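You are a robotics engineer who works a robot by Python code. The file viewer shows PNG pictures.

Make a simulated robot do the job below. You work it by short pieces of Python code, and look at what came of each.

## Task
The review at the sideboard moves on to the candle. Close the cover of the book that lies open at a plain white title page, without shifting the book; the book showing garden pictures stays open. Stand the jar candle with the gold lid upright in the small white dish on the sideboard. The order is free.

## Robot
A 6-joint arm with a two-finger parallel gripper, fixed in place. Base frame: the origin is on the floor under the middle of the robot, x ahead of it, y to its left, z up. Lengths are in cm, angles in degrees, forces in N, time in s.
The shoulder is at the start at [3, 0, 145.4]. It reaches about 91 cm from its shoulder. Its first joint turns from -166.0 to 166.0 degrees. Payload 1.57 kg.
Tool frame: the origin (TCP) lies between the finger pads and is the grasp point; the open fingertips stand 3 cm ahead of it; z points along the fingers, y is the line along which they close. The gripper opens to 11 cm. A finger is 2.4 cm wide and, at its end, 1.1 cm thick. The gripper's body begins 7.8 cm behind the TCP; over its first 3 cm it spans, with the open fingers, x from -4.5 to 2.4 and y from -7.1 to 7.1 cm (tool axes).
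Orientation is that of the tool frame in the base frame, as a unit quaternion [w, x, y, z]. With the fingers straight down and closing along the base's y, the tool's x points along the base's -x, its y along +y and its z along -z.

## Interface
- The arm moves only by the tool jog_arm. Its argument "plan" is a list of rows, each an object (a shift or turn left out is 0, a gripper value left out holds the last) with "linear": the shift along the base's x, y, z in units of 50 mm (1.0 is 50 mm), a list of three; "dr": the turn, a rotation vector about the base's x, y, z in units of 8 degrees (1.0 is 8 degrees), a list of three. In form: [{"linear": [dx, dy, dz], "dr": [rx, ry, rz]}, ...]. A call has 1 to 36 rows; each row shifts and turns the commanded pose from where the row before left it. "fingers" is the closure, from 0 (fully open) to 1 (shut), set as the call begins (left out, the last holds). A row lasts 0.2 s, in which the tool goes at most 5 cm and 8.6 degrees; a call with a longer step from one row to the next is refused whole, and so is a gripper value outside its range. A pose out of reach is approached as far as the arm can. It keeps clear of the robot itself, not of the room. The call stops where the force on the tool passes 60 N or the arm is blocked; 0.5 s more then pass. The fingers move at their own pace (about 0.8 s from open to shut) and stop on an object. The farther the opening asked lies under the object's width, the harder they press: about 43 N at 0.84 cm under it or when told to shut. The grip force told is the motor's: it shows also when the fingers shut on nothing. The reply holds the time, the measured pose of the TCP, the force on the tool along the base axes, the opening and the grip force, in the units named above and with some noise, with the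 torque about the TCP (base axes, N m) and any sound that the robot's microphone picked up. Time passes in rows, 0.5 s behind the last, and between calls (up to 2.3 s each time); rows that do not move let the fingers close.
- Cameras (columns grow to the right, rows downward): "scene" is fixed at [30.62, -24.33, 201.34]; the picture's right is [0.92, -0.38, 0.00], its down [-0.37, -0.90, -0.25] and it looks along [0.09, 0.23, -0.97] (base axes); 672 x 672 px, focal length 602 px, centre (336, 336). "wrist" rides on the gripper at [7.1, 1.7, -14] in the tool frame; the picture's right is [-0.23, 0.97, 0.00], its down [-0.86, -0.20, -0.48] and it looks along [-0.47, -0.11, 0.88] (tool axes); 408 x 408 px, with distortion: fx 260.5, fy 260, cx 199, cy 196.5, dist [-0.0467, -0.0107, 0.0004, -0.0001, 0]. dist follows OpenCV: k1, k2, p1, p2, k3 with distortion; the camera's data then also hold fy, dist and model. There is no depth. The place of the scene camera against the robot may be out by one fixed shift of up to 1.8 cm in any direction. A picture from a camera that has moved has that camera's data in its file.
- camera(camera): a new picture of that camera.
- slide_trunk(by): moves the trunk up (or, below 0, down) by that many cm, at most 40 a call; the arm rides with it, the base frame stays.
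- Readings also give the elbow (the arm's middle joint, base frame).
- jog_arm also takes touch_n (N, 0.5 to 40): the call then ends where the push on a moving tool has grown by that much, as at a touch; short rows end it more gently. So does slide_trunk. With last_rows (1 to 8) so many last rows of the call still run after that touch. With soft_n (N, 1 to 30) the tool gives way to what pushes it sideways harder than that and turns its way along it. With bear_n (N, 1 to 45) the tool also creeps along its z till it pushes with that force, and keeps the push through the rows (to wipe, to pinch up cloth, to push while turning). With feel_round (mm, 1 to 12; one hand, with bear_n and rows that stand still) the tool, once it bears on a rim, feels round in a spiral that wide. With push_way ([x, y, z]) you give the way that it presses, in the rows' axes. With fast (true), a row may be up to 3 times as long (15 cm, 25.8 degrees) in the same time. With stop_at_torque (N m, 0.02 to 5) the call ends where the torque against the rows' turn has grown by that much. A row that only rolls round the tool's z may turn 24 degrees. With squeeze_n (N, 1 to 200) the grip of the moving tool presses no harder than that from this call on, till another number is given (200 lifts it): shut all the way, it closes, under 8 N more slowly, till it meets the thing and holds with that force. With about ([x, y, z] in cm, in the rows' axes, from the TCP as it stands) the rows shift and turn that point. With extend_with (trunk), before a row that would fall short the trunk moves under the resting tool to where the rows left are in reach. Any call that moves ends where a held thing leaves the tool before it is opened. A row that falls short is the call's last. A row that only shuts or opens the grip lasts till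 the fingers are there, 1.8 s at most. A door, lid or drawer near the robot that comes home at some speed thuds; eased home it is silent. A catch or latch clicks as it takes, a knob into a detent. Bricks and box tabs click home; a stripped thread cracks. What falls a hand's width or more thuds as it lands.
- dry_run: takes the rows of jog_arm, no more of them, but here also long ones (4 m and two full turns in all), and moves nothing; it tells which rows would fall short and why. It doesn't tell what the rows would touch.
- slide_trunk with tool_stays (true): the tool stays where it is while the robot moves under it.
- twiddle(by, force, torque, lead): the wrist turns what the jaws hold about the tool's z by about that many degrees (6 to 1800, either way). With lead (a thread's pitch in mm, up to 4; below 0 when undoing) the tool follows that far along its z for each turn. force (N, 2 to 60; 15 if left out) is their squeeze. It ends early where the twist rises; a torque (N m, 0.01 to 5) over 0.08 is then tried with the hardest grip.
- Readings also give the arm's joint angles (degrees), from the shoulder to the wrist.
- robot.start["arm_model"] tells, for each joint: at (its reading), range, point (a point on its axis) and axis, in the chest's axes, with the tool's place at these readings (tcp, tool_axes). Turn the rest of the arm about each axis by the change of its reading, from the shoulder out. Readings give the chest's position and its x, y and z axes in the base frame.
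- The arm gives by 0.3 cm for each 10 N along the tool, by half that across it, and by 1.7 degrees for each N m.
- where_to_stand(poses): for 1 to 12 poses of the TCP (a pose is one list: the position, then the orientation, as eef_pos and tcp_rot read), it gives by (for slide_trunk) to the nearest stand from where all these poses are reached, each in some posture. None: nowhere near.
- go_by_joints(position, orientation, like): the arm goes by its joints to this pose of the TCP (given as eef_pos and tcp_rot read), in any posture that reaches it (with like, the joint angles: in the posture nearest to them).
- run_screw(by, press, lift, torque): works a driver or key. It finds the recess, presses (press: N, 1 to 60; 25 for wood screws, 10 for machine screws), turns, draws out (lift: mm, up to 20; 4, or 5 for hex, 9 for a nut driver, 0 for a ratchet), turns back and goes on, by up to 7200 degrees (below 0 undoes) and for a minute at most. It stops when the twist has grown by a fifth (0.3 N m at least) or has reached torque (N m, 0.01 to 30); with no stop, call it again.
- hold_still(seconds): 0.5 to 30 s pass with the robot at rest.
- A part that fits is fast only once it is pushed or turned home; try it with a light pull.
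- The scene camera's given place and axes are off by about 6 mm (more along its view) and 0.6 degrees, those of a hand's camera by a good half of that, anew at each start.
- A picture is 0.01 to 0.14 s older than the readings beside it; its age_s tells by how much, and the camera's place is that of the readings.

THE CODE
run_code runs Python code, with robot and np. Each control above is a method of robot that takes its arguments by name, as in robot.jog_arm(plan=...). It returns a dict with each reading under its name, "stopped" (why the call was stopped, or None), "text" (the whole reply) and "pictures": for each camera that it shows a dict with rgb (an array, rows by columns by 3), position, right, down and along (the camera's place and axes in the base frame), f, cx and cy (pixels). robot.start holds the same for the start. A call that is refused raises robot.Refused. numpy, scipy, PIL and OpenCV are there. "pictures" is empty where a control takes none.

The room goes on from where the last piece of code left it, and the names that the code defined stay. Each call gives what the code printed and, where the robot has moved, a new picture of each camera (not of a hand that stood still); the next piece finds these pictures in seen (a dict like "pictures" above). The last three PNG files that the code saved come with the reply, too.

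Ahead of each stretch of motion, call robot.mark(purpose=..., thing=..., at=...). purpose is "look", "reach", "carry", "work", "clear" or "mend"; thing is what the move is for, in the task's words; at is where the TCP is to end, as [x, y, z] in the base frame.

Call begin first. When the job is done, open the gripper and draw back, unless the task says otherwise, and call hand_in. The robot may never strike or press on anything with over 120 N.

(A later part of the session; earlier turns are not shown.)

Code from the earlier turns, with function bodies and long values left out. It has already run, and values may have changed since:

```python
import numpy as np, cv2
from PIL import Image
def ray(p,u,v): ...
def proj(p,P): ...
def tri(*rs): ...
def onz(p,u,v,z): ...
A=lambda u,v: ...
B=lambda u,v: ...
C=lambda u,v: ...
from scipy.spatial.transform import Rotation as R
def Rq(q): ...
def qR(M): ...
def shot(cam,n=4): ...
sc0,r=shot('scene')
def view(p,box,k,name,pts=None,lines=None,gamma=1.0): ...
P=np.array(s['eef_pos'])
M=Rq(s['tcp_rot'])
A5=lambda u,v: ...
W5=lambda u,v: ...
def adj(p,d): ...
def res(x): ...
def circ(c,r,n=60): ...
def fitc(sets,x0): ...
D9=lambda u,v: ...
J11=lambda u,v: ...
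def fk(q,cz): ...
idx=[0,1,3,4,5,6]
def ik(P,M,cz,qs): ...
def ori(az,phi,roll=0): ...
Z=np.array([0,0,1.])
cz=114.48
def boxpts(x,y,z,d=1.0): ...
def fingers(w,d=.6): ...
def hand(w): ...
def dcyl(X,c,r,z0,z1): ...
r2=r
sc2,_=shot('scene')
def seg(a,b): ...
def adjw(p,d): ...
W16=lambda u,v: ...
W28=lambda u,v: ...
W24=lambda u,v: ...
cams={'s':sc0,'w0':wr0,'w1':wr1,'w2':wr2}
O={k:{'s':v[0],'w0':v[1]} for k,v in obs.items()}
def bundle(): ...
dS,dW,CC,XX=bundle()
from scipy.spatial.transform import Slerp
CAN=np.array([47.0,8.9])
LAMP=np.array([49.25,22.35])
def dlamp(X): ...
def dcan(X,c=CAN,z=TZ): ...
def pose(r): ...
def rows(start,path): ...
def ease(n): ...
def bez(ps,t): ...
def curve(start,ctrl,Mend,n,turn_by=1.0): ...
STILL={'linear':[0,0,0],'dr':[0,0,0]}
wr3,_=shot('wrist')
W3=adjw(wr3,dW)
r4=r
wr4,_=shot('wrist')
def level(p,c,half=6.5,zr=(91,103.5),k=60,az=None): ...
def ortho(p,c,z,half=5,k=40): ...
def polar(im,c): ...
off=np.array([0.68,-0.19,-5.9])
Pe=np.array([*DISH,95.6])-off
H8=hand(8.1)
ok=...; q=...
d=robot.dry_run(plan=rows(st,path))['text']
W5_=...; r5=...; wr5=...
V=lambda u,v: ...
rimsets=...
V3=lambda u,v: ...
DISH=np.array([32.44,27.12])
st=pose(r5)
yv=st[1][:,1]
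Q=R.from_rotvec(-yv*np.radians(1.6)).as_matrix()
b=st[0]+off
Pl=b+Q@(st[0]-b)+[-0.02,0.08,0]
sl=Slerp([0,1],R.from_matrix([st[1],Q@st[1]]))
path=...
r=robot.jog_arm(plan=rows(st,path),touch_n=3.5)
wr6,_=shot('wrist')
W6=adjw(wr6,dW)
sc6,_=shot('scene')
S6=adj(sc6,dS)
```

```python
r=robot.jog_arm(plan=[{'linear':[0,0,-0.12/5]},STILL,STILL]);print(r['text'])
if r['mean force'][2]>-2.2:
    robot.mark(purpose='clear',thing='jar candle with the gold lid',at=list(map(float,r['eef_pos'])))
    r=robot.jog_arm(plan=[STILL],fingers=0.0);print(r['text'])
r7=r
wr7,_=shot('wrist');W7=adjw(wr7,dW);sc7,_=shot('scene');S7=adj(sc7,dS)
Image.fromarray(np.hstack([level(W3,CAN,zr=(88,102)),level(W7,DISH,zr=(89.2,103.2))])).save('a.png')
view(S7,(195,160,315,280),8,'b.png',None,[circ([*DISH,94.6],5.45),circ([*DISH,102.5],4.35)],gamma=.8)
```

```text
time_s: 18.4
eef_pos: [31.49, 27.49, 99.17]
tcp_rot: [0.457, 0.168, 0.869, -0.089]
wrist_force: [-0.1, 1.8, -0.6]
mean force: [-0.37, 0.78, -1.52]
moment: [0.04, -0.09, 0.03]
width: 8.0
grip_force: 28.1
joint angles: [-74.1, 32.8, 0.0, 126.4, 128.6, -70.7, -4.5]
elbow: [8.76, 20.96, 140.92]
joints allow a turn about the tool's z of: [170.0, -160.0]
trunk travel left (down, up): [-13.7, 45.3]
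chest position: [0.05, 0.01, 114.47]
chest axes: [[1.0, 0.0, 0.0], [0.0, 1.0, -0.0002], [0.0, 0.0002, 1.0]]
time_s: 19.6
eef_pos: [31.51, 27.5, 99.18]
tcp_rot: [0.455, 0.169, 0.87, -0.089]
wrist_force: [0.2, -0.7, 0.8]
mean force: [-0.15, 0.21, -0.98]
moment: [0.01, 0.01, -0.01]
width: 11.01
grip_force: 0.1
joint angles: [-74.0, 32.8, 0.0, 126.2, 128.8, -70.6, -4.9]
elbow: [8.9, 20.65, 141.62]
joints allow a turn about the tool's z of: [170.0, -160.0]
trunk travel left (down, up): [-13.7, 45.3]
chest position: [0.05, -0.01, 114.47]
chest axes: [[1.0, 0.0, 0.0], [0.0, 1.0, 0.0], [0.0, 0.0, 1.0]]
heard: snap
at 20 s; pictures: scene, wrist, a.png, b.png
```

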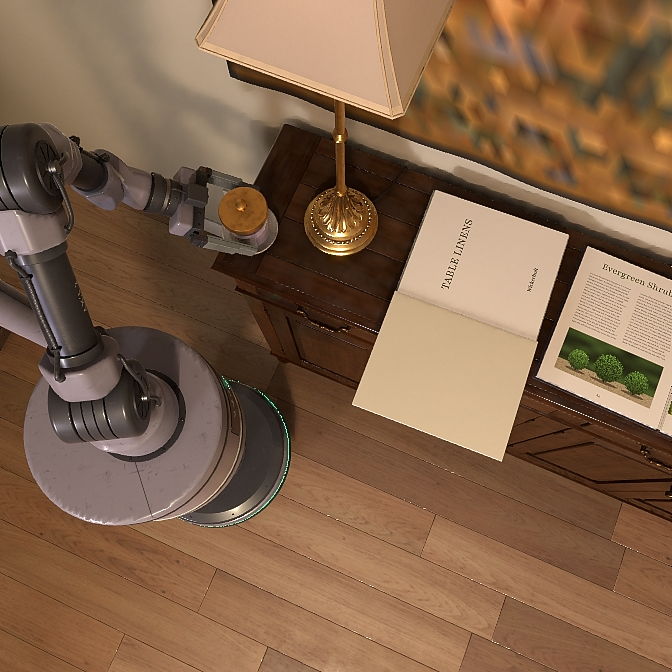

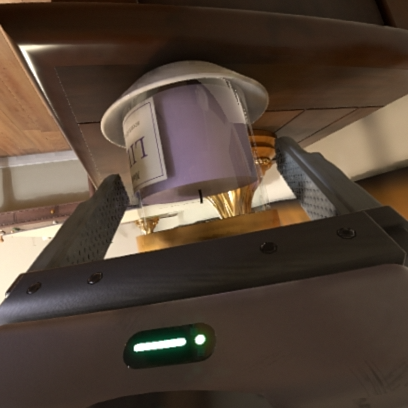

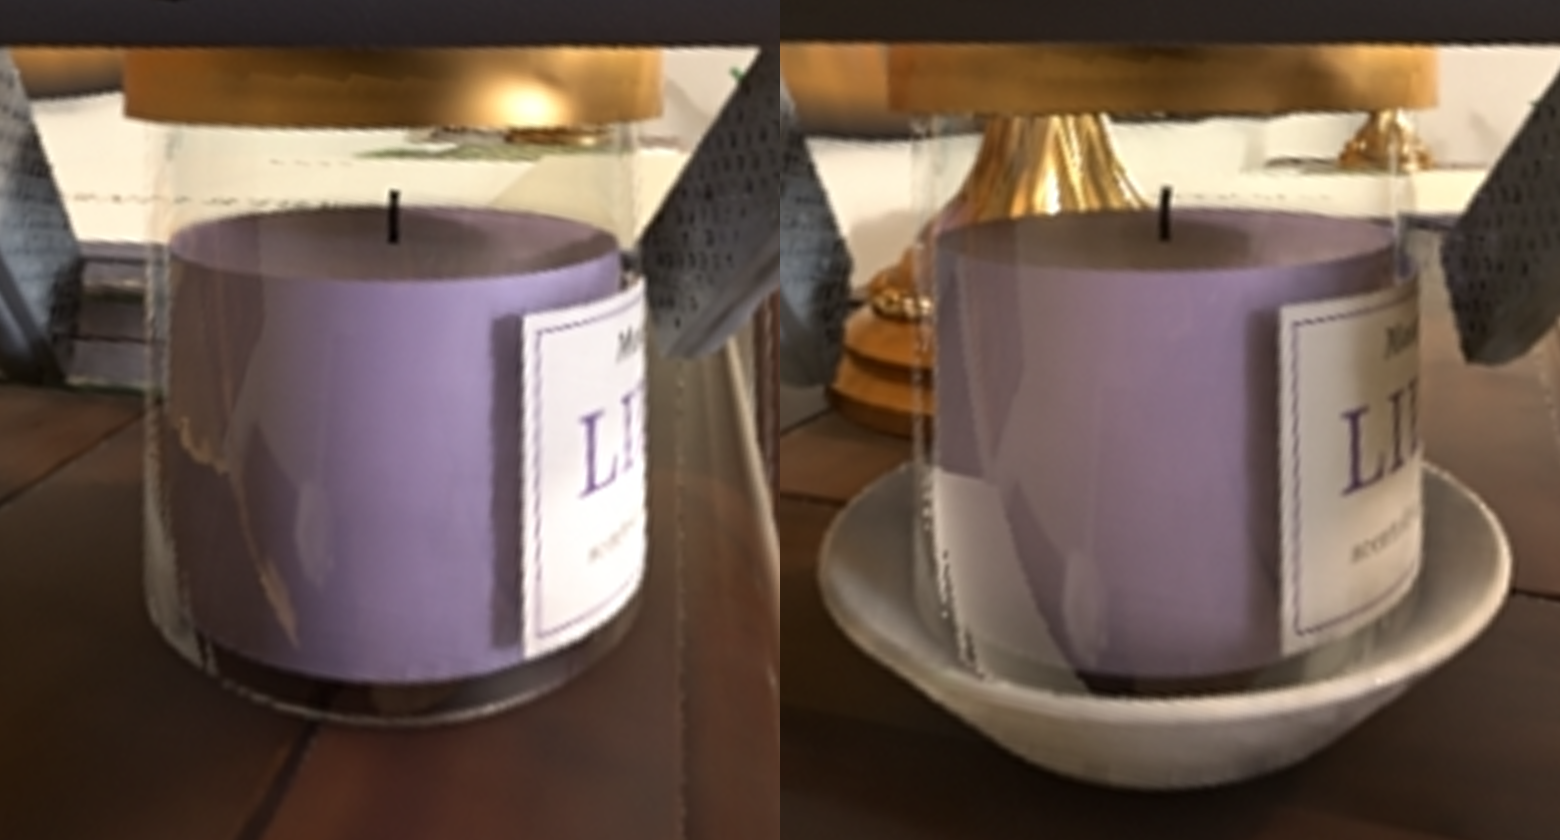

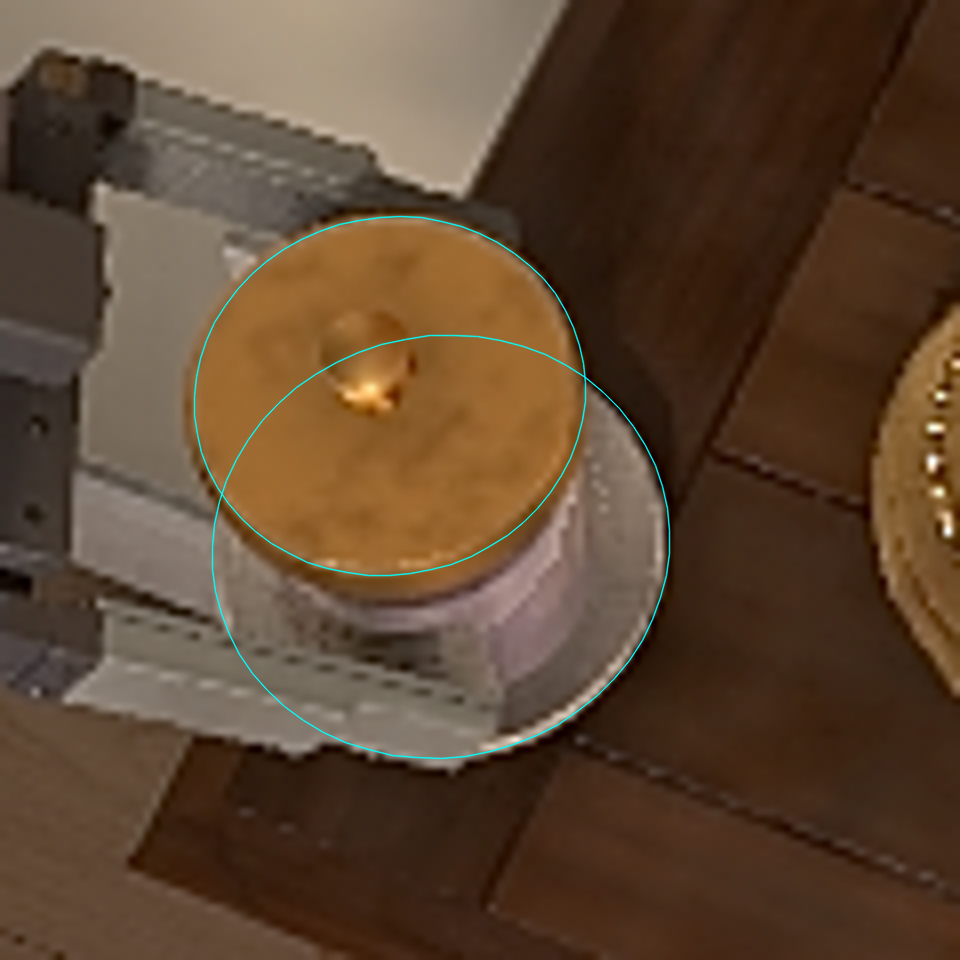

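```python
cams['w5']=wr5;O['J1']['w5']=V(62,384);O['J4']={'w5':V(960,366),'s':A5(527,364)}
dS,dW,CC,XX=bundle()
S7=adj(sc7,dS)
view(S7,(340,270,440,420),8,'a.png')
view(S7,(470,320,570,470),8,'b.png')
view(S7,(390,180,590,300),7,'c.png')
```

```text
[-0.32  0.32 -1.01  0.09  0.39  0.58  0.07  0.2   0.02 -0.01  0.05  0.06
 92.18] 11.255475265934882 1.6625835047125292
FL [22.64 23.94 90.66]
J1 [30.36 19.05 92.19]
J3 [39.38 28.1  92.18]
BL [46.86 47.87 91.27]
dishfloor [32.47 27.35 92.21]
knob [ 46.95   8.91 103.  ]
lid [ 46.98   8.97 101.26]
cover [ 37.48 -11.6   97.31]
T [60.68  2.18 96.49]
cord [66.14 29.22 91.95]
C2 [ 57.12 -29.86  97.38]
S [71.26 12.48 96.21]
plate1 [29.77 67.7  41.15]
plate2 [35.68 62.52 31.47]
foot [24.94 24.04  6.99]
J4 [45.   33.66 92.25]
at 20 s; pictures: a.png, b.png, c.png
```

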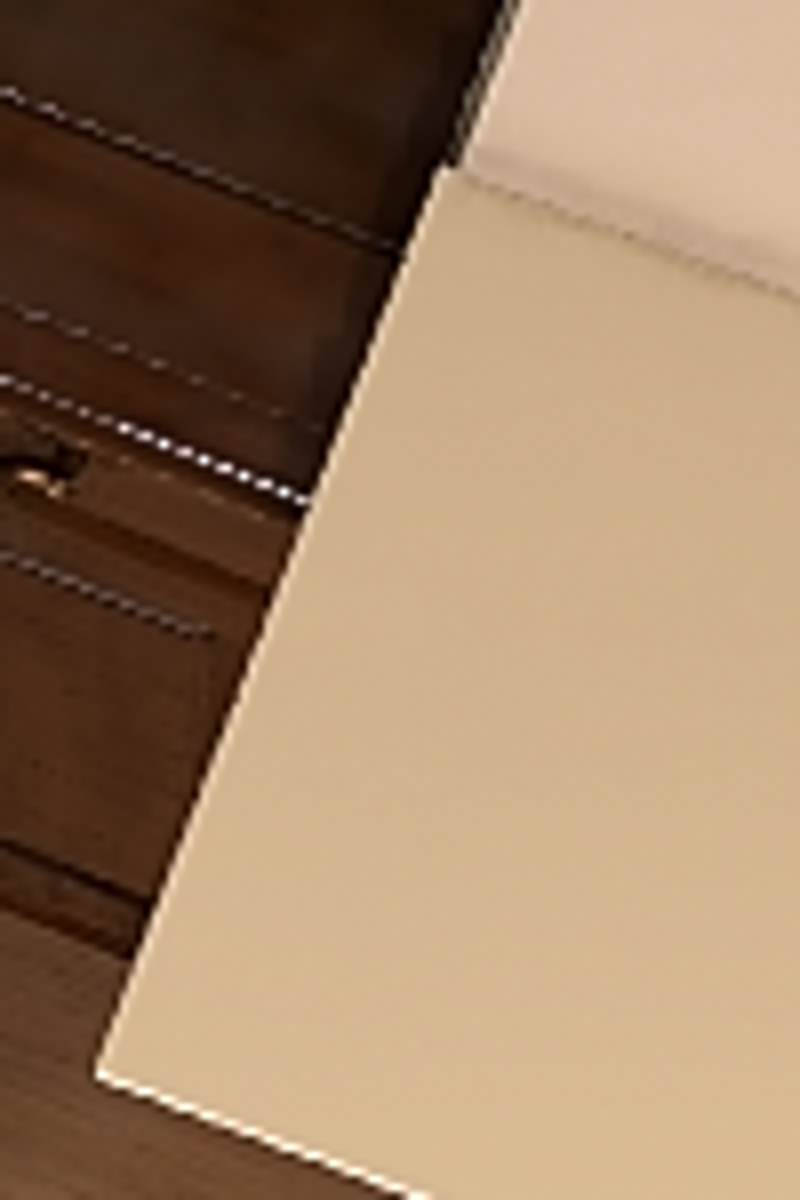

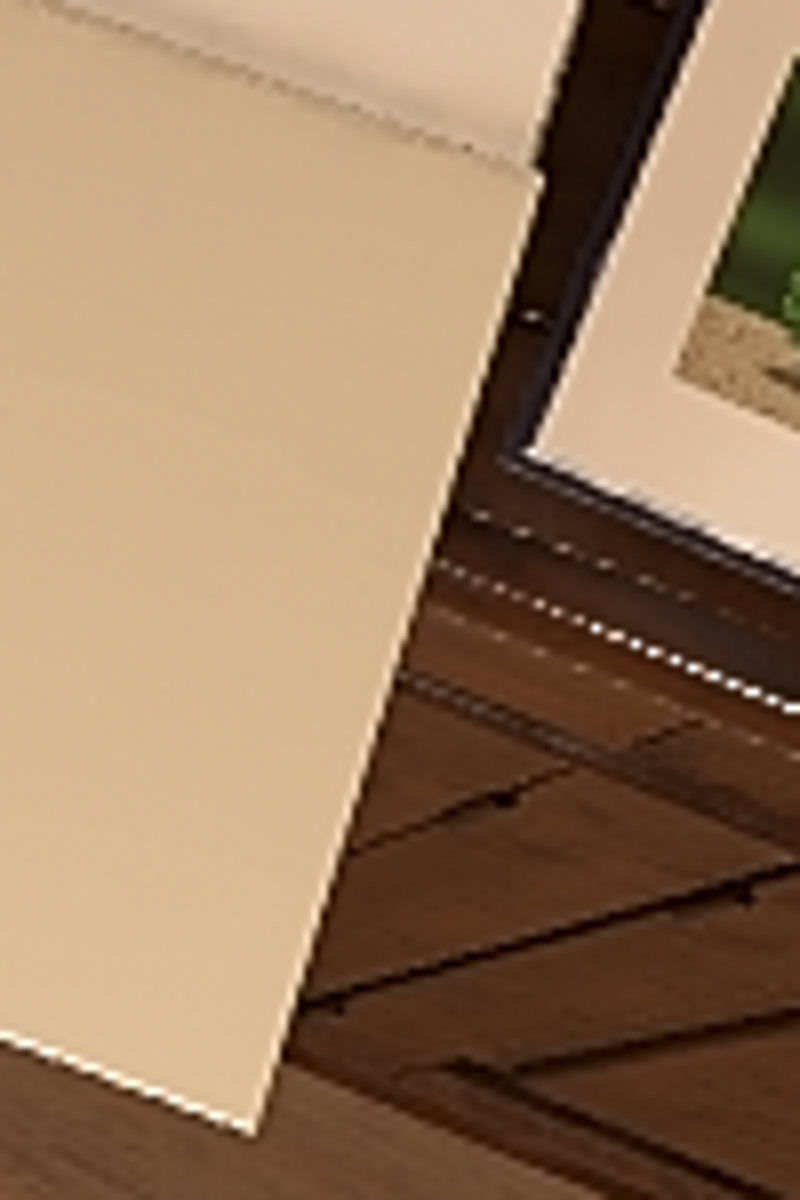

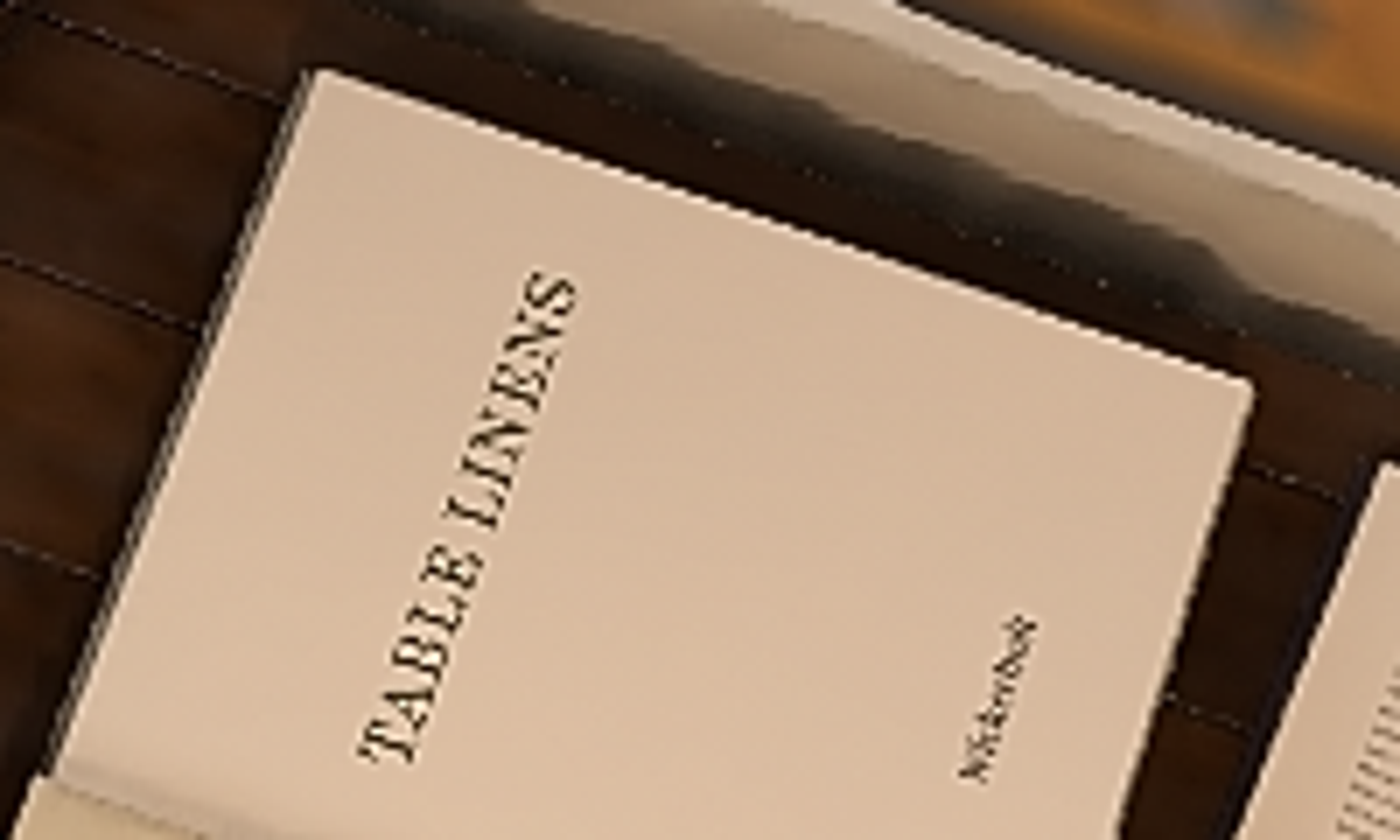

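```python
px=dict(H1=(340+441/8,270+166/8),C1=(340+95/8,270+1076/8),H2=(470+545/8,320+176/8),C2=(470+257/8,320+1137/8),P1=(390+316/7,180+67/7),P2=(390+1256/7,180+383/7),G1=(340+460/8,270+168/8),G2=(470+533/8,320+168/8))
def onplane(p,uv,w,a,b):
    o,d=ray(p,*uv);o2,d1=ray(w,*a);_,d2=ray(w,*b);n=np.cross(d1,d2);return o+d*((o2-o)@n)/(d@n)
W2=CC['w2'];W3=adjw(wr3,dW);W4=adjw(wr4,dW)
for k in('H1','C1'):print(k,onplane(S7,px[k],W2,W24(0,230),W24(620,211)),onplane(S7,px[k],W4,V3(0,680),V3(150,654)))
for k in('G1','P1'):print(k,onplane(S7,px[k],W2,W24(975,208),W24(1100,209)),onplane(S7,px[k],W4,V3(978,522),V3(1200,492)))
zz=dict(H1=96.45,H2=96.45,C1=97.3,C2=97.3,P1=96.1,P2=96.1,G1=96.1,G2=96.1)
bk={k:onz(S7,*px[k],zz[k]) for k in px}
H1=bk['H1'];d=(bk['H2']-bk['H1'])+(bk['C2']-bk['C1'])+(bk['P2']-bk['P1']);E=d/np.linalg.norm(d);N=np.cross(Z,E)
print(H1,E,np.degrees(np.arctan2(E[1],E[0])))
BF=np.stack([E,N,Z],1)
for k in bk:print(k,(bk[k]-H1)@BF)
for k,v in dict(FL=XX['FL'],J1=XX['J1'],lamp=[*LAMP,92],dish=[*DISH,92],edge=onz(S7,340+272/8,270+590/8,90.7)).items():print(k,(v-H1)@BF)
bl=[seg(bk[a],bk[b]) for a,b in[('H1','C1'),('H1','H2'),('G1','P1'),('C1','C2'),('C2','H2'),('G2','P2')]]
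view(W4,(0,110,408,270),4,'a.png',None,bl);view(W2,(0,110,330,260),4,'b.png',None,bl)
```

```text
H1 [52.58  4.68 96.62] [52.62  4.74 96.42]
C1 [ 37.43 -11.63  97.32] [ 37.45 -11.61  97.13]
G1 [53.02  4.55 96.34] [53.05  4.59 96.19]
P1 [67.65 20.5  96.37] [67.72 20.58 96.18]
[52.61  4.73 96.45] [ 0.73 -0.68  0.  ] -42.805263646109324
H1 [0. 0. 0.]
C1 [ -0.02 -22.31   0.85]
H2 [26.89  0.    0.  ]
C2 [ 26.89 -22.39   0.85]
P1 [ 0.31 21.94 -0.35]
P2 [26.64 22.02 -0.35]
G1 [ 0.41  0.23 -0.35]
G2 [26.67  0.2  -0.35]
FL [-35.05  -6.27  -5.79]
J1 [-26.06  -4.61  -4.26]
lamp [-14.44  10.64  -4.45]
dish [-30.02   2.72  -4.45]
edge [-0.37 -9.25 -5.75]
at 20 s; pictures: a.png, b.png
```

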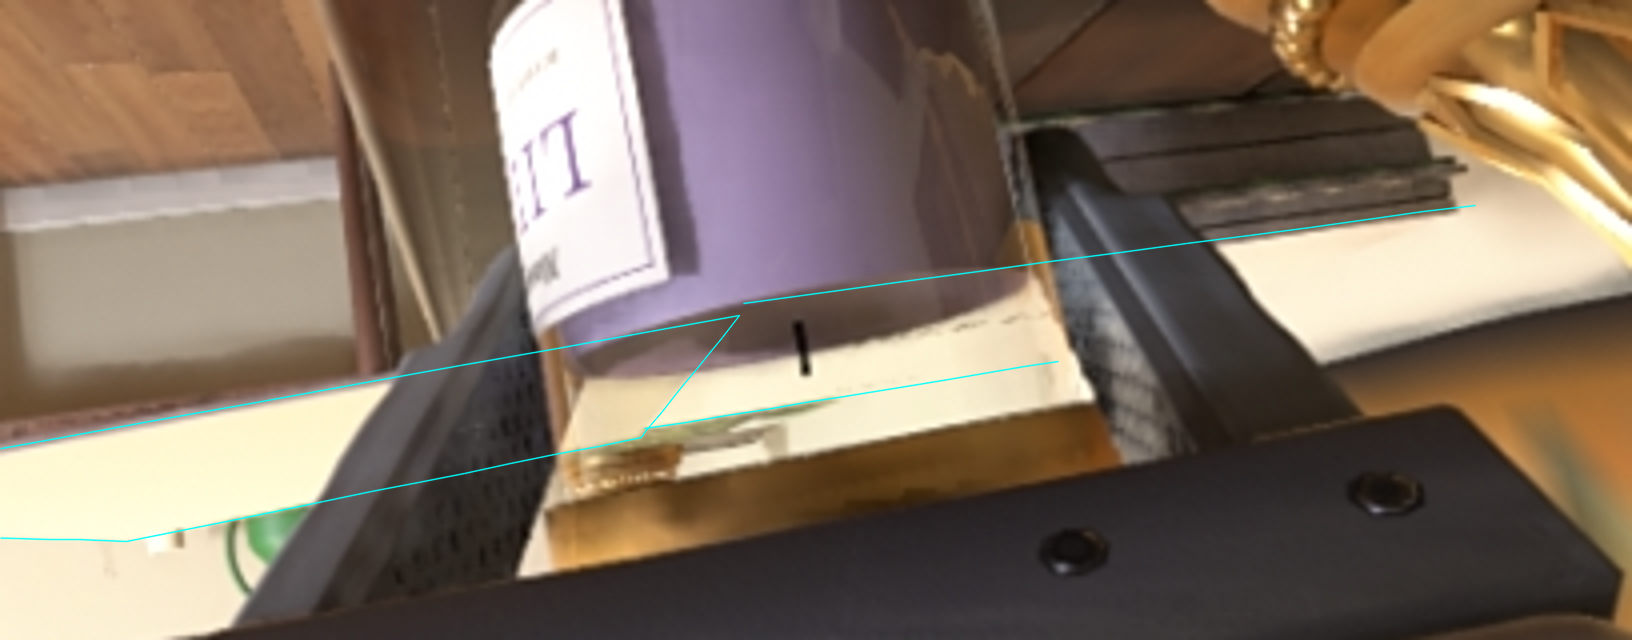

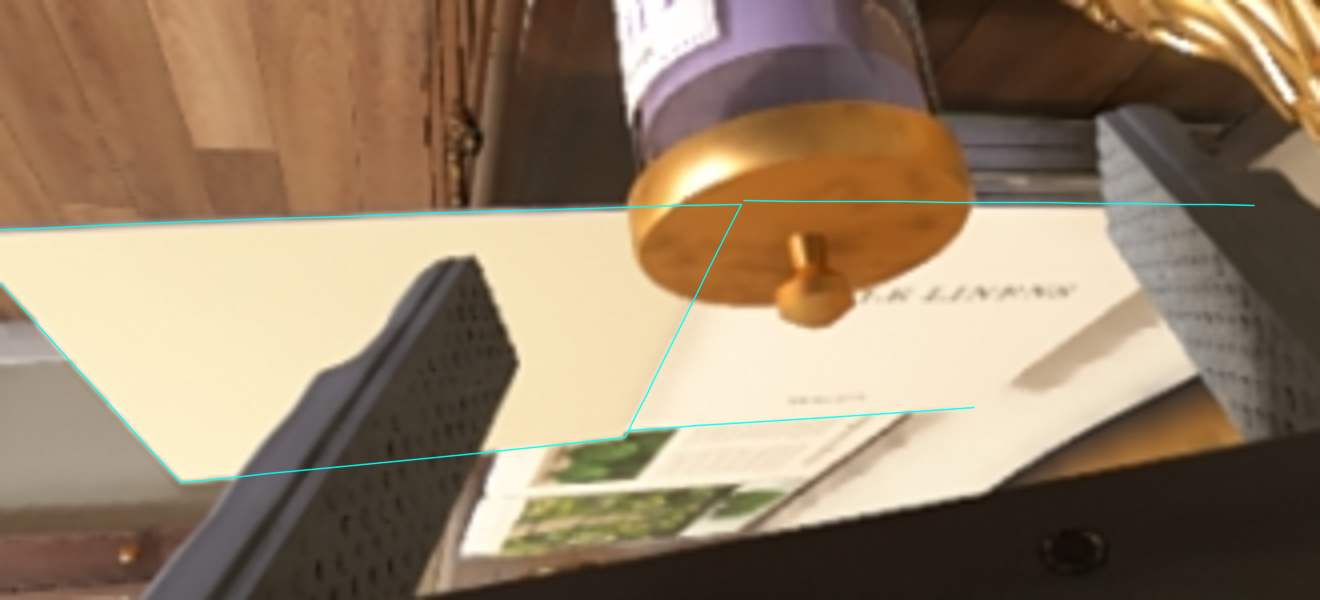

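```python
from scipy.interpolate import PchipInterpolator as PI
H1=np.array([52.61,4.73,96.42]);GAP=2.8
Hg=hand(GAP);Fg=[np.vstack([boxpts((-1.25,1.25),(sg*GAP/2,sg*(GAP/2+1.1)),(-1,3),.15),boxpts((-1.45,1.45),(sg*GAP/2,sg*(GAP/2+1.8)),(-4,-.3),.2)]) for sg in(-1,1)]
def dbox(Xb,lo,hi):
    d=np.maximum(np.array(lo)-Xb,Xb-np.array(hi));return (np.linalg.norm(np.maximum(d,0),axis=1)+np.minimum(d.max(1),0)).min()
def check(p,m,q,Hh=None):
    X=p+(Hg if Hh is None else Hh)@m.T;Xb=(X-H1)@BF;q,c=ik(p,m,cz,q);rng=[];ins=[];pg=99
    for i,F_ in enumerate(Fg):
        Y=(p+F_@m.T-H1)@BF;ins.append(Y[:,0].max());pg=min(pg,dbox(Y,(.3,0,-4.3),(27,22.2,-.1)));Y=Y[Y[:,0]>0]
        if len(Y)==0: rng.append(np.nan);continue
        a=np.degrees(np.arctan2(Y[:,1],Y[:,2]))+90
        rng.append((a+np.degrees(.3/np.hypot(Y[:,1],Y[:,2]))).max() if i==0 else a.min())
    return q,dict(lo=rng[0],hi=rng[1],i0=ins[0],i1=ins[1],page=min(pg,dbox(Xb,(.3,0,-4.3),(27,22.2,-.1))),lamp=dlamp(X),can=dcan(X,DISH,93.3),table=dbox(Xb,(-35,-9.3,-50),(100,35,-4.15)),trunk=dcyl(X,np.zeros(2),18.5,60,99))
def report(path,q,Hh=None):
    for p,m in path:
        q,d=check(p,m,q,Hh);print(p,' '.join(f'{k}={v:.1f}' for k,v in d.items()),q[idx].round())
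    return q
keys=np.array([[3,-49,22,82,15,.2],[45,-43,23,44,15,.2],[90,-30,24,4,15,.2],[135,-14,23,-40,15,.2],[168,-3,21,-78,15,.2]])
KF=PI(keys[:,0],keys[:,1:])
def fork(th):
    az,ph,ro,rr,zt=KF(th);m=ori(az,ph,ro);t=np.radians(th)
    return H1+rr*(-np.cos(t)*N+np.sin(t)*Z)-zt*m[:,2],m
q=report([fork(t) for t in list(range(3,168,10))+[165,168]],np.array([-23,39,0,140,93,-76,90.]))
```

```text
[42.31 -6.12 97.28] lo=-1.1 hi=3.5 i0=2.1 i1=3.6 page=13.0 lamp=10.1 can=7.2 table=3.2 trunk=7.7 [-24.  40. 143.  95. -82. 109.]
[42.55 -5.86 99.87] lo=9.0 hi=13.6 i0=2.1 i1=3.6 page=13.6 lamp=10.9 can=8.5 table=5.3 trunk=9.7 [-24.  35. 144.  95. -80.  94.]
[ 43.1   -5.27 102.36] lo=19.0 hi=23.9 i0=2.2 i1=3.6 page=13.5 lamp=11.7 can=10.1 table=7.6 trunk=10.6 [-24.  29. 144.  95. -77.  79.]
[ 43.93  -4.37 104.67] lo=29.1 hi=34.3 i0=2.3 i1=3.7 page=13.2 lamp=11.1 can=9.9 table=9.5 trunk=12.5 [-25.  24. 144.  96. -75.  63.]
[ 45.02  -3.19 106.73] lo=39.1 hi=44.8 i0=2.5 i1=3.6 page=13.1 lamp=10.4 can=9.8 table=11.2 trunk=14.6 [-25.  21. 142.  97. -73.  48.]
[ 46.34  -1.77 108.48] lo=49.1 hi=55.7 i0=2.7 i1=3.5 page=12.9 lamp=9.7 can=9.8 table=12.8 trunk=16.3 [-26.  18. 140.  98. -71.  33.]
[ 47.84  -0.15 109.86] lo=59.2 hi=66.9 i0=2.9 i1=3.3 page=12.9 lamp=9.1 can=10.0 table=14.3 trunk=18.2 [-27.  17. 137.  97. -68.  19.]
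[ 49.48   1.62 110.85] lo=69.1 hi=77.8 i0=3.0 i1=3.1 page=12.8 lamp=7.5 can=10.1 table=15.3 trunk=20.3 [-27.  16. 134.  96. -66.   5.]
[ 51.21   3.49 111.39] lo=80.1 hi=87.6 i0=3.3 i1=2.9 page=12.8 lamp=5.8 can=9.7 table=15.6 trunk=22.4 [-28.  17. 131.  94. -63.  -7.]
[ 52.98   5.39 111.48] lo=91.6 hi=97.8 i0=3.6 i1=2.7 page=12.8 lamp=4.2 can=9.2 table=15.6 trunk=22.7 [-28.  18. 129.  92. -61. -18.]
[ 54.74   7.28 111.12] lo=103.2 hi=108.0 i0=3.7 i1=2.4 page=12.1 lamp=2.1 can=8.8 table=14.8 trunk=22.9 [-28.  20. 126.  89. -59. -28.]
[ 56.42   9.1  110.31] lo=114.5 hi=118.3 i0=3.8 i1=2.1 page=11.0 lamp=0.4 can=8.6 table=13.7 trunk=23.2 [-28.  23. 124.  84. -57. -36.]
[ 57.99  10.78 109.08] lo=125.5 hi=128.7 i0=3.8 i1=1.7 page=9.5 lamp=-0.9 can=9.1 table=12.4 trunk=23.6 [-28.  26. 122.  78. -56. -44.]
[ 59.38  12.28 107.47] lo=136.3 hi=139.3 i0=3.8 i1=1.5 page=7.7 lamp=-1.3 can=9.9 table=11.0 trunk=24.1 [-27.  29. 120.  72. -55. -51.]
[ 60.57  13.56 105.52] lo=146.5 hi=149.6 i0=3.9 i1=1.6 page=5.6 lamp=-1.1 can=8.9 table=9.6 trunk=22.7 [-27.  33. 119.  65. -55. -57.]
[ 61.51  14.56 103.31] lo=156.1 hi=159.2 i0=3.9 i1=1.8 page=3.3 lamp=-1.6 can=8.0 table=6.9 trunk=21.2 [-26.  37. 118.  59. -56. -63.]
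[ 62.17  15.27 100.88] lo=165.2 hi=168.5 i0=3.8 i1=2.0 page=0.9 lamp=-1.3 can=5.6 table=4.2 trunk=19.9 [-25.  41. 117.  52. -59. -70.]
[ 62.27  15.37 100.37] lo=167.0 hi=170.2 i0=3.8 i1=2.1 page=0.4 lamp=-1.3 can=5.3 table=3.7 trunk=19.6 [-25.  42. 117.  51. -60. -71.]
[62.39 15.5  99.61] lo=169.6 hi=173.0 i0=3.7 i1=2.2 page=-0.3 lamp=-1.4 can=4.4 table=3.0 trunk=19.3 [-24.  43. 117.  49. -61. -73.]
at 20 s; pictures: none, as the robot has not moved
```

```python
GAP=3.2
Hg=hand(GAP);Fg=[np.vstack([boxpts((-1.25,1.25),(sg*GAP/2,sg*(GAP/2+1.1)),(-1,3),.15),boxpts((-1.45,1.45),(sg*GAP/2,sg*(GAP/2+1.8)),(-4,-.3),.2)]) for sg in(-1,1)]
keys=np.array([[3,-44,20,80,12,.2],[45,-37,18,42,12,.2],[90,-23,15,2,12,.2],[135,-5,13,-44,12,.2],[168,4,15,-80,12,.3]])
KF=PI(keys[:,0],keys[:,1:])
q=report([fork(t) for t in list(range(3,168,10))+[165,168]],np.array([-23,39,0,140,93,-76,90.]))
```

```text
[44.33 -3.93 97.12] lo=-2.3 hi=5.1 i0=2.1 i1=3.6 page=10.5 lamp=7.9 can=6.5 table=1.2 trunk=7.5 [-26.  43. 141.  93. -85. 108.]
[44.53 -3.72 99.19] lo=7.7 hi=15.7 i0=2.3 i1=3.6 page=10.4 lamp=8.6 can=7.6 table=3.2 trunk=8.9 [-26.  39. 142.  92. -84.  96.]
[ 44.96  -3.25 101.17] lo=17.8 hi=26.5 i0=2.4 i1=3.6 page=10.2 lamp=9.2 can=8.6 table=5.3 trunk=10.8 [-26.  35. 143.  92. -83.  83.]
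[ 45.63  -2.53 103.02] lo=27.8 hi=37.4 i0=2.6 i1=3.5 page=10.1 lamp=9.7 can=8.3 table=7.2 trunk=12.1 [-26.  31. 143.  91. -82.  71.]
[ 46.5   -1.59 104.67] lo=37.8 hi=48.4 i0=2.8 i1=3.4 page=10.0 lamp=9.6 can=8.0 table=8.9 trunk=13.4 [-26.  28. 143.  90. -81.  58.]
[ 47.55  -0.46 106.06] lo=47.8 hi=59.7 i0=3.0 i1=3.2 page=10.0 lamp=9.5 can=7.6 table=9.9 trunk=14.0 [-27.  26. 142.  88. -79.  46.]
[ 48.75   0.84 107.17] lo=57.8 hi=70.1 i0=3.2 i1=3.0 page=10.1 lamp=9.3 can=7.1 table=10.1 trunk=14.5 [-27.  25. 141.  86. -78.  35.]
[ 50.06   2.25 107.95] lo=69.1 hi=80.0 i0=3.4 i1=2.8 page=10.1 lamp=8.0 can=6.9 table=10.3 trunk=15.0 [-27.  25. 139.  83. -77.  25.]
[ 51.44   3.74 108.38] lo=80.8 hi=90.1 i0=3.6 i1=2.5 page=10.1 lamp=6.8 can=6.9 table=10.3 trunk=15.4 [-27.  25. 138.  79. -76.  15.]
[ 52.86   5.26 108.45] lo=92.4 hi=100.4 i0=3.8 i1=2.2 page=10.1 lamp=5.7 can=7.5 table=10.1 trunk=15.9 [-27.  26. 136.  75. -75.   6.]
[ 54.26   6.77 108.16] lo=103.9 hi=110.9 i0=3.9 i1=1.9 page=9.4 lamp=4.1 can=8.6 table=9.2 trunk=16.2 [-26.  27. 135.  70. -75.  -3.]
[ 55.61   8.22 107.51] lo=115.1 hi=121.4 i0=3.8 i1=1.6 page=8.4 lamp=3.0 can=8.5 table=8.2 trunk=16.5 [-25.  30. 134.  64. -75. -11.]
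[ 56.86   9.56 106.53] lo=126.1 hi=131.9 i0=4.0 i1=1.5 page=7.1 lamp=2.3 can=8.8 table=7.2 trunk=16.3 [-24.  32. 132.  57. -75. -20.]
[ 57.98  10.75 105.24] lo=136.3 hi=142.3 i0=4.0 i1=1.6 page=5.6 lamp=1.8 can=8.6 table=6.4 trunk=15.5 [-23.  35. 131.  52. -76. -28.]
[ 58.92  11.77 103.69] lo=145.9 hi=151.9 i0=4.0 i1=1.7 page=3.9 lamp=1.4 can=7.5 table=5.6 trunk=15.0 [-22.  38. 129.  48. -77. -37.]
[ 59.64  12.57 101.92] lo=154.9 hi=161.2 i0=3.9 i1=1.9 page=2.0 lamp=0.7 can=6.2 table=4.0 trunk=14.7 [-21.  41. 127.  44. -77. -46.]
[ 60.14  13.14 100.  ] lo=163.5 hi=170.5 i0=3.6 i1=2.1 page=0.1 lamp=0.2 can=6.2 table=2.2 trunk=14.6 [-20.  44. 126.  40. -78. -56.]
[60.21 13.22 99.6 ] lo=165.2 hi=172.0 i0=3.6 i1=2.1 page=-0.3 lamp=-0.1 can=6.4 table=1.9 trunk=14.6 [-19.  45. 125.  39. -78. -58.]
[60.3  13.32 98.99] lo=167.7 hi=175.0 i0=3.5 i1=2.2 page=-0.9 lamp=-0.4 can=6.7 table=1.4 trunk=14.7 [-19.  45. 125.  38. -78. -61.]
at 20 s; pictures: none, as the robot has not moved
```

```python
import itertools
def wire(po,x,y,z):
    p,m=po;c=np.array(list(itertools.product(x,y,z)));return [np.array([p+m@c[i],p+m@c[j]]) for i in range(8) for j in range(i) if bin(i^j).count('1')==1]
def hw(po): return wire(po,(-2.5,2.5),(-7.3,7.3),(-15,-7.8))+wire(po,(-4.5,-2.5),(0,6),(-15,-9))+wire(po,(5.5,9),(0,3.4),(-17,-13))
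view(S7,(120,130,250,260),8,'a.png',None,hw(pose(r7)),gamma=.6)
view(adj(sc2,dS),(200,180,330,310),8,'b.png',None,hw(pose(r2)),gamma=.6)
view(adj(sc0,dS),(60,50,260,250),5,'c.png',None,hw((P,M)),gamma=.6)
```

```text
at 20 s; pictures: a.png, b.png, c.png
```

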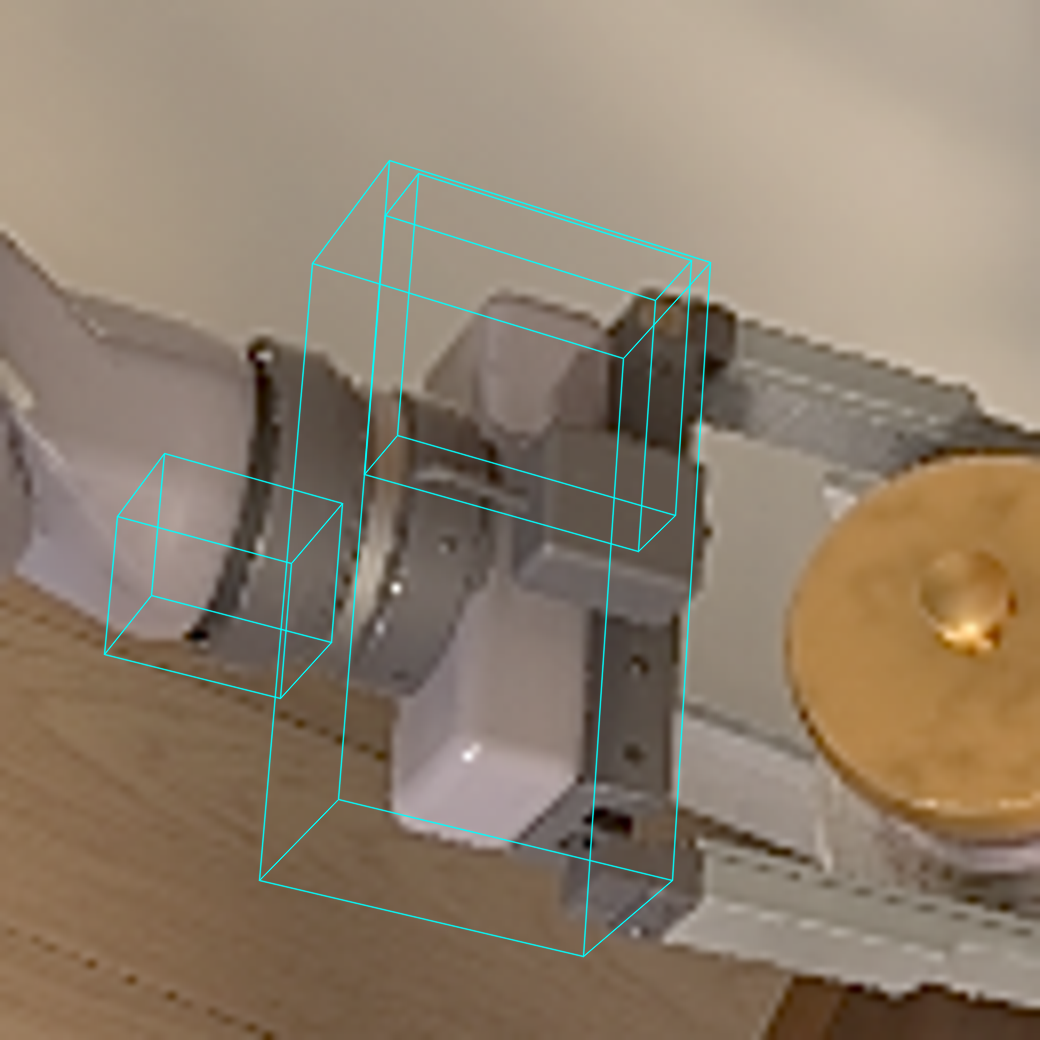

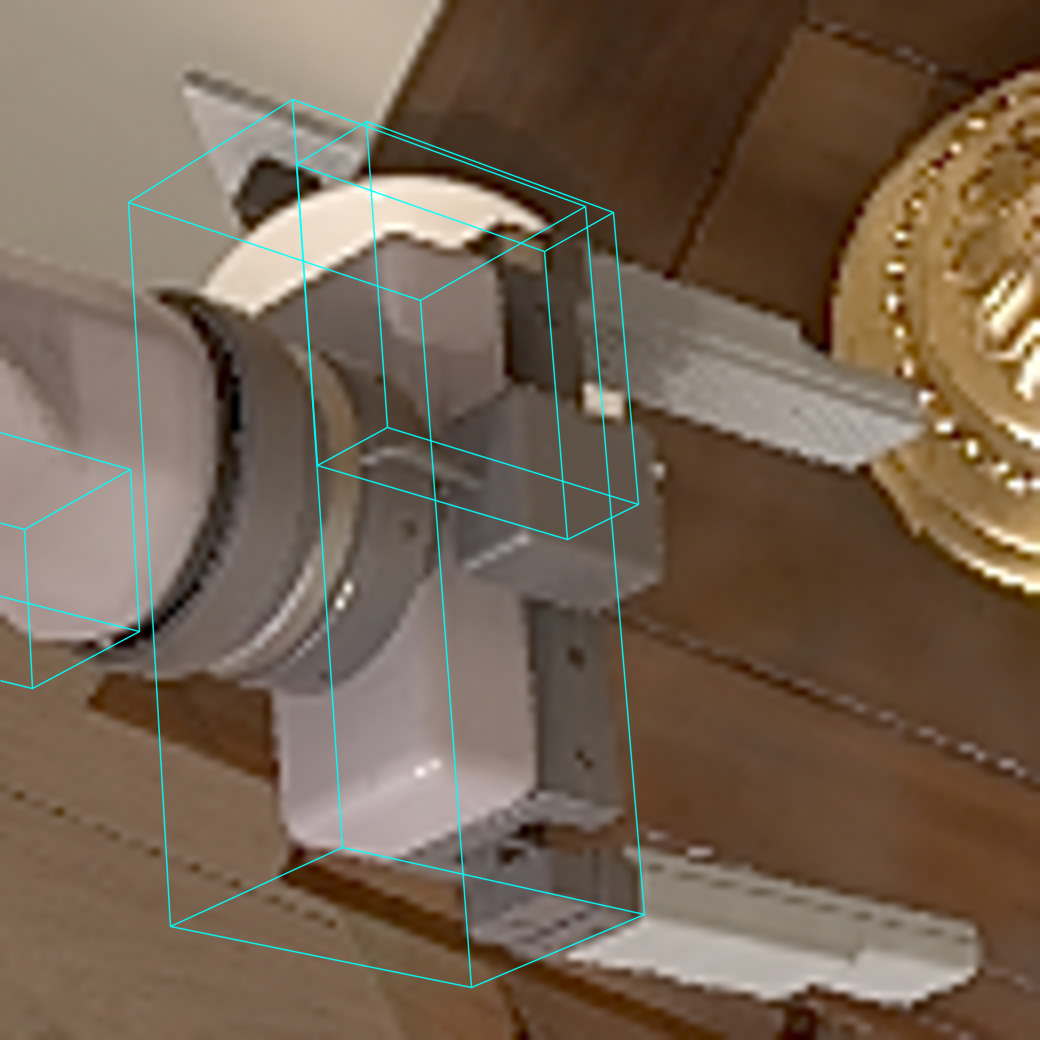

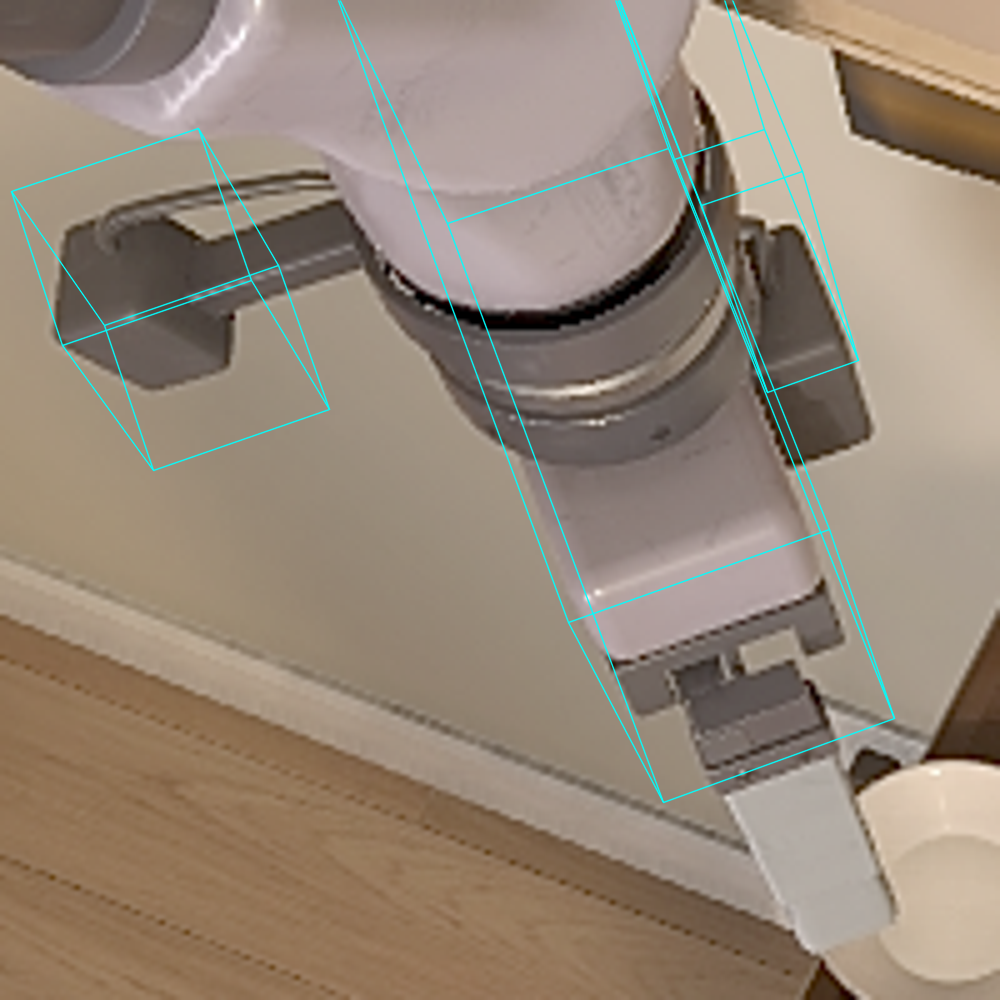

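```python
def cyl(r,z0,z1): return np.vstack([circ([0,0,z],r,28) for z in np.arange(z0,z1+.1,1)])
def hand(w):
    o=fingers(w)+[boxpts((-1.5,1.5),(sg*w/2,sg*(w/2+1.7)),(-7.8,-.3)) for sg in(-1,1)]
    o+=[boxpts((-2.5,2.5),(-5.7,5.7),(-13.4,-7.8)),boxpts((-4.6,-2.5),(-.7,3.5),(-12.5,-7.8)),boxpts((2.6,9.5),(-.3,3.7),(-17.3,-12.7)),cyl(3.5,-16,-13),cyl(4,-20,-16),cyl(5.2,-29,-20)]
    return np.vstack(o)
Hg=hand(GAP)
keys=np.array([[3,-44,20,80,12,.2],[45,-37,20,42,12,.2],[90,-25,19,2,12,.1],[135,-9,19,-46,12,-.1],[168,-1,23,-84,12,.0]])
KF=PI(keys[:,0],keys[:,1:])
q=report([fork(t) for t in list(range(3,160,10))+[156,158,160]],np.array([-23,39,0,140,93,-76,90.]))
```

```text
[44.33 -3.93 97.12] lo=-2.3 hi=5.1 i0=2.1 i1=3.6 page=10.5 lamp=8.0 can=5.7 table=2.1 trunk=8.0 [-26.  43. 141.  93. -85. 108.]
[44.53 -3.72 99.19] lo=7.7 hi=15.6 i0=2.3 i1=3.6 page=10.4 lamp=8.7 can=6.9 table=3.8 trunk=9.1 [-25.  38. 142.  92. -83.  95.]
[ 44.96  -3.25 101.18] lo=17.8 hi=26.3 i0=2.4 i1=3.6 page=10.2 lamp=9.5 can=8.1 table=5.5 trunk=10.4 [-25.  34. 143.  91. -82.  82.]
[ 45.63  -2.53 103.02] lo=27.8 hi=37.1 i0=2.6 i1=3.6 page=10.0 lamp=10.0 can=8.5 table=7.2 trunk=11.9 [-26.  30. 143.  90. -80.  69.]
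[ 46.5   -1.59 104.67] lo=37.8 hi=48.1 i0=2.7 i1=3.5 page=9.9 lamp=9.8 can=8.3 table=8.8 trunk=13.5 [-26.  27. 143.  89. -77.  55.]
[ 47.55  -0.46 106.07] lo=47.9 hi=59.3 i0=2.9 i1=3.3 page=9.9 lamp=9.6 can=8.0 table=10.4 trunk=14.9 [-26.  25. 141.  88. -75.  42.]
[ 48.77   0.82 107.17] lo=57.8 hi=70.0 i0=3.1 i1=3.1 page=9.9 lamp=9.6 can=7.6 table=11.0 trunk=16.1 [-26.  23. 140.  86. -74.  30.]
[ 50.1    2.23 107.95] lo=68.6 hi=80.0 i0=3.4 i1=2.9 page=10.0 lamp=9.3 can=7.3 table=11.2 trunk=17.1 [-27.  23. 138.  84. -72.  19.]
[ 51.51   3.71 108.37] lo=80.3 hi=90.0 i0=3.7 i1=2.7 page=9.9 lamp=8.0 can=7.2 table=11.3 trunk=17.7 [-27.  23. 136.  81. -70.   9.]
[ 52.96   5.23 108.43] lo=92.1 hi=100.3 i0=3.9 i1=2.5 page=9.9 lamp=6.9 can=7.5 table=11.3 trunk=18.2 [-27.  24. 134.  78. -68.  -2.]
[ 54.41   6.72 108.13] lo=104.0 hi=110.8 i0=4.0 i1=2.2 page=9.2 lamp=5.3 can=8.3 table=10.5 trunk=18.5 [-26.  25. 132.  74. -67. -12.]
[ 55.81   8.16 107.46] lo=115.6 hi=121.5 i0=4.1 i1=1.9 page=8.1 lamp=4.0 can=9.8 table=9.7 trunk=18.4 [-26.  27. 131.  68. -65. -22.]
[ 57.12   9.51 106.46] lo=126.6 hi=132.1 i0=4.1 i1=1.6 page=6.8 lamp=3.1 can=9.1 table=8.9 trunk=18.1 [-25.  29. 129.  62. -64. -31.]
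[ 58.26  10.72 105.16] lo=137.1 hi=142.5 i0=4.3 i1=1.7 page=5.2 lamp=2.6 can=8.3 table=8.1 trunk=17.7 [-24.  32. 128.  57. -64. -40.]
[ 59.21  11.75 103.61] lo=147.0 hi=151.8 i0=4.3 i1=1.9 page=3.5 lamp=2.1 can=7.4 table=7.5 trunk=17.4 [-23.  35. 126.  53. -64. -49.]
[ 59.94  12.57 101.84] lo=156.3 hi=161.0 i0=4.2 i1=2.0 page=1.7 lamp=1.6 can=6.8 table=5.8 trunk=17.3 [-23.  38. 124.  49. -63. -59.]
[ 60.12  12.77 101.28] lo=159.1 hi=163.6 i0=4.1 i1=2.1 page=1.1 lamp=1.7 can=6.7 table=5.2 trunk=17.2 [-22.  38. 124.  47. -63. -62.]
[ 60.22  12.89 100.9 ] lo=160.9 hi=165.6 i0=4.1 i1=2.1 page=0.7 lamp=1.7 can=6.6 table=4.8 trunk=17.2 [-22.  39. 124.  47. -62. -65.]
[ 60.31  13.   100.51] lo=162.7 hi=167.2 i0=4.0 i1=2.1 page=0.4 lamp=1.6 can=6.6 table=4.4 trunk=17.2 [-22.  39. 123.  46. -62. -67.]
at 20 s; pictures: none, as the robot has not moved
```

```python
for th in(130,160):
    out=[]
    for az in(-10,-3,4,11,18):
        for ph in(14,20,26,32):
            for ro in np.array([-20,-10,0,10,20])+90-th:
                m=ori(az,ph,ro);t=np.radians(th);p=H1+11.5*(-np.cos(t)*N+np.sin(t)*Z)+.2*m[:,2]
                l=dlamp(p+Hg@m.T)
                if l<2.8: continue
                q_,d=check(p,m,q)
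                if d['i1']>1.6 and d['hi']-d['lo']>3.5: out.append((az,ph,ro,l,d['hi']-d['lo'],d['i0'],d['i1'],d['page'],d['hi'],d['table'],q_[3]))
    print(th);print(np.array(out))
```

```text
130
[[-10.    14.   -50.     3.29   4.38   4.33   2.16   5.35 138.49   7.31
  129.53]
 [-10.    14.   -40.     2.94   5.58   4.32   1.98   5.52 139.46   6.61
  129.53]
 [-10.    20.   -40.     3.08   5.02   4.31   1.73   5.28 139.91   8.16
  128.6 ]
 [ -3.    14.   -40.     4.08   4.51   4.37   1.75   5.52 140.05   6.61
  132.28]]
160
[]
at 20 s; pictures: none, as the robot has not moved
```

```python
def setgap(g):
    global GAP,Hg,Fg
    GAP=g;Hg=hand(GAP);Fg=[np.vstack([boxpts((-1.25,1.25),(sg*GAP/2,sg*(GAP/2+1.1)),(-1,3),.15),boxpts((-1.45,1.45),(sg*GAP/2,sg*(GAP/2+1.8)),(-4,-.3),.2)]) for sg in(-1,1)]
setgap(3.8)
def fpose(th,az,ph,ro,rr,ins):
    m=ori(az,ph,ro);t=np.radians(th);p=H1+rr*(-np.cos(t)*N+np.sin(t)*Z)
    i=min(((p+F_@m.T-H1)@E).max() for F_ in Fg)
    return p+m[:,2]*(ins-i)/(m[:,2]@E),m
for th in(128,156):
    out=[]
    for az in(-10,-3,4,11,18):
        for ph in(14,20,26,32):
            for ro in np.array([-20,-10,0,10,20])+90-th:
                p,m=fpose(th,az,ph,ro,11.5,2.0)
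                l=dlamp(p+Hg@m.T)
                if l<2.2: continue
                q_,d=check(p,m,q)
                if d['hi']-d['lo']>4: out.append((az,ph,ro,l,d['hi']-d['lo'],d['i0'],d['page'],d['hi'],d['table']))
    print(th);print(np.array(sorted(out,key=lambda o:-o[3])[:14]))
```

```text
128
[[ -3.    14.   -48.     4.61   5.23   4.78   5.33 138.49   7.32]
 [ -3.    14.   -38.     4.3    5.6    5.03   5.48 140.13   6.61]
 [-10.    14.   -58.     3.57   4.78   4.25   5.33 136.47   8.36]
 [-10.    20.   -48.     3.56   5.18   4.82   5.05 138.7    8.8 ]
 [-10.    14.   -48.     3.46   7.15   4.52   5.4  138.46   7.39]
 [-10.    20.   -38.     3.3    6.01   4.96   5.2  139.66   8.1 ]
 [-10.    26.   -38.     3.29   4.04   5.2    4.77 140.29   8.85]
 [-10.    14.   -38.     3.23   7.6    4.71   5.57 139.07   6.7 ]
 [-10.    14.   -28.     3.13   4.39   4.81   5.84 137.63   6.3 ]]
156
[[ 18.    14.   -66.     3.46   4.02   4.27   0.63 165.11   4.41]
 [ 11.    14.   -76.     3.17   5.74   3.64   0.94 163.07   4.77]
 [ 11.    20.   -66.     3.16   4.24   4.51   0.4  165.94   4.47]
 [ 11.    14.   -56.     2.75   6.03   4.79   0.7  167.57   3.5 ]
 [ 11.    14.   -66.     2.69   6.4    4.25   0.77 165.63   4.55]
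 [  4.    20.   -66.     2.69   6.43   4.5    0.52 166.52   4.59]
 [  4.    20.   -76.     2.68   4.85   3.98   0.72 163.49   4.78]
 [  4.    20.   -56.     2.6    5.53   4.95   0.43 167.83   4.5 ]
 [  4.    14.   -86.     2.57   5.25   3.06   1.24 161.87   5.2 ]
 [ -3.    26.   -76.     2.34   4.77   4.36   0.47 165.03   4.53]
 [ -3.    20.   -86.     2.21   4.48   3.5    1.03 162.53   5.08]]
at 20 s; pictures: none, as the robot has not moved
```

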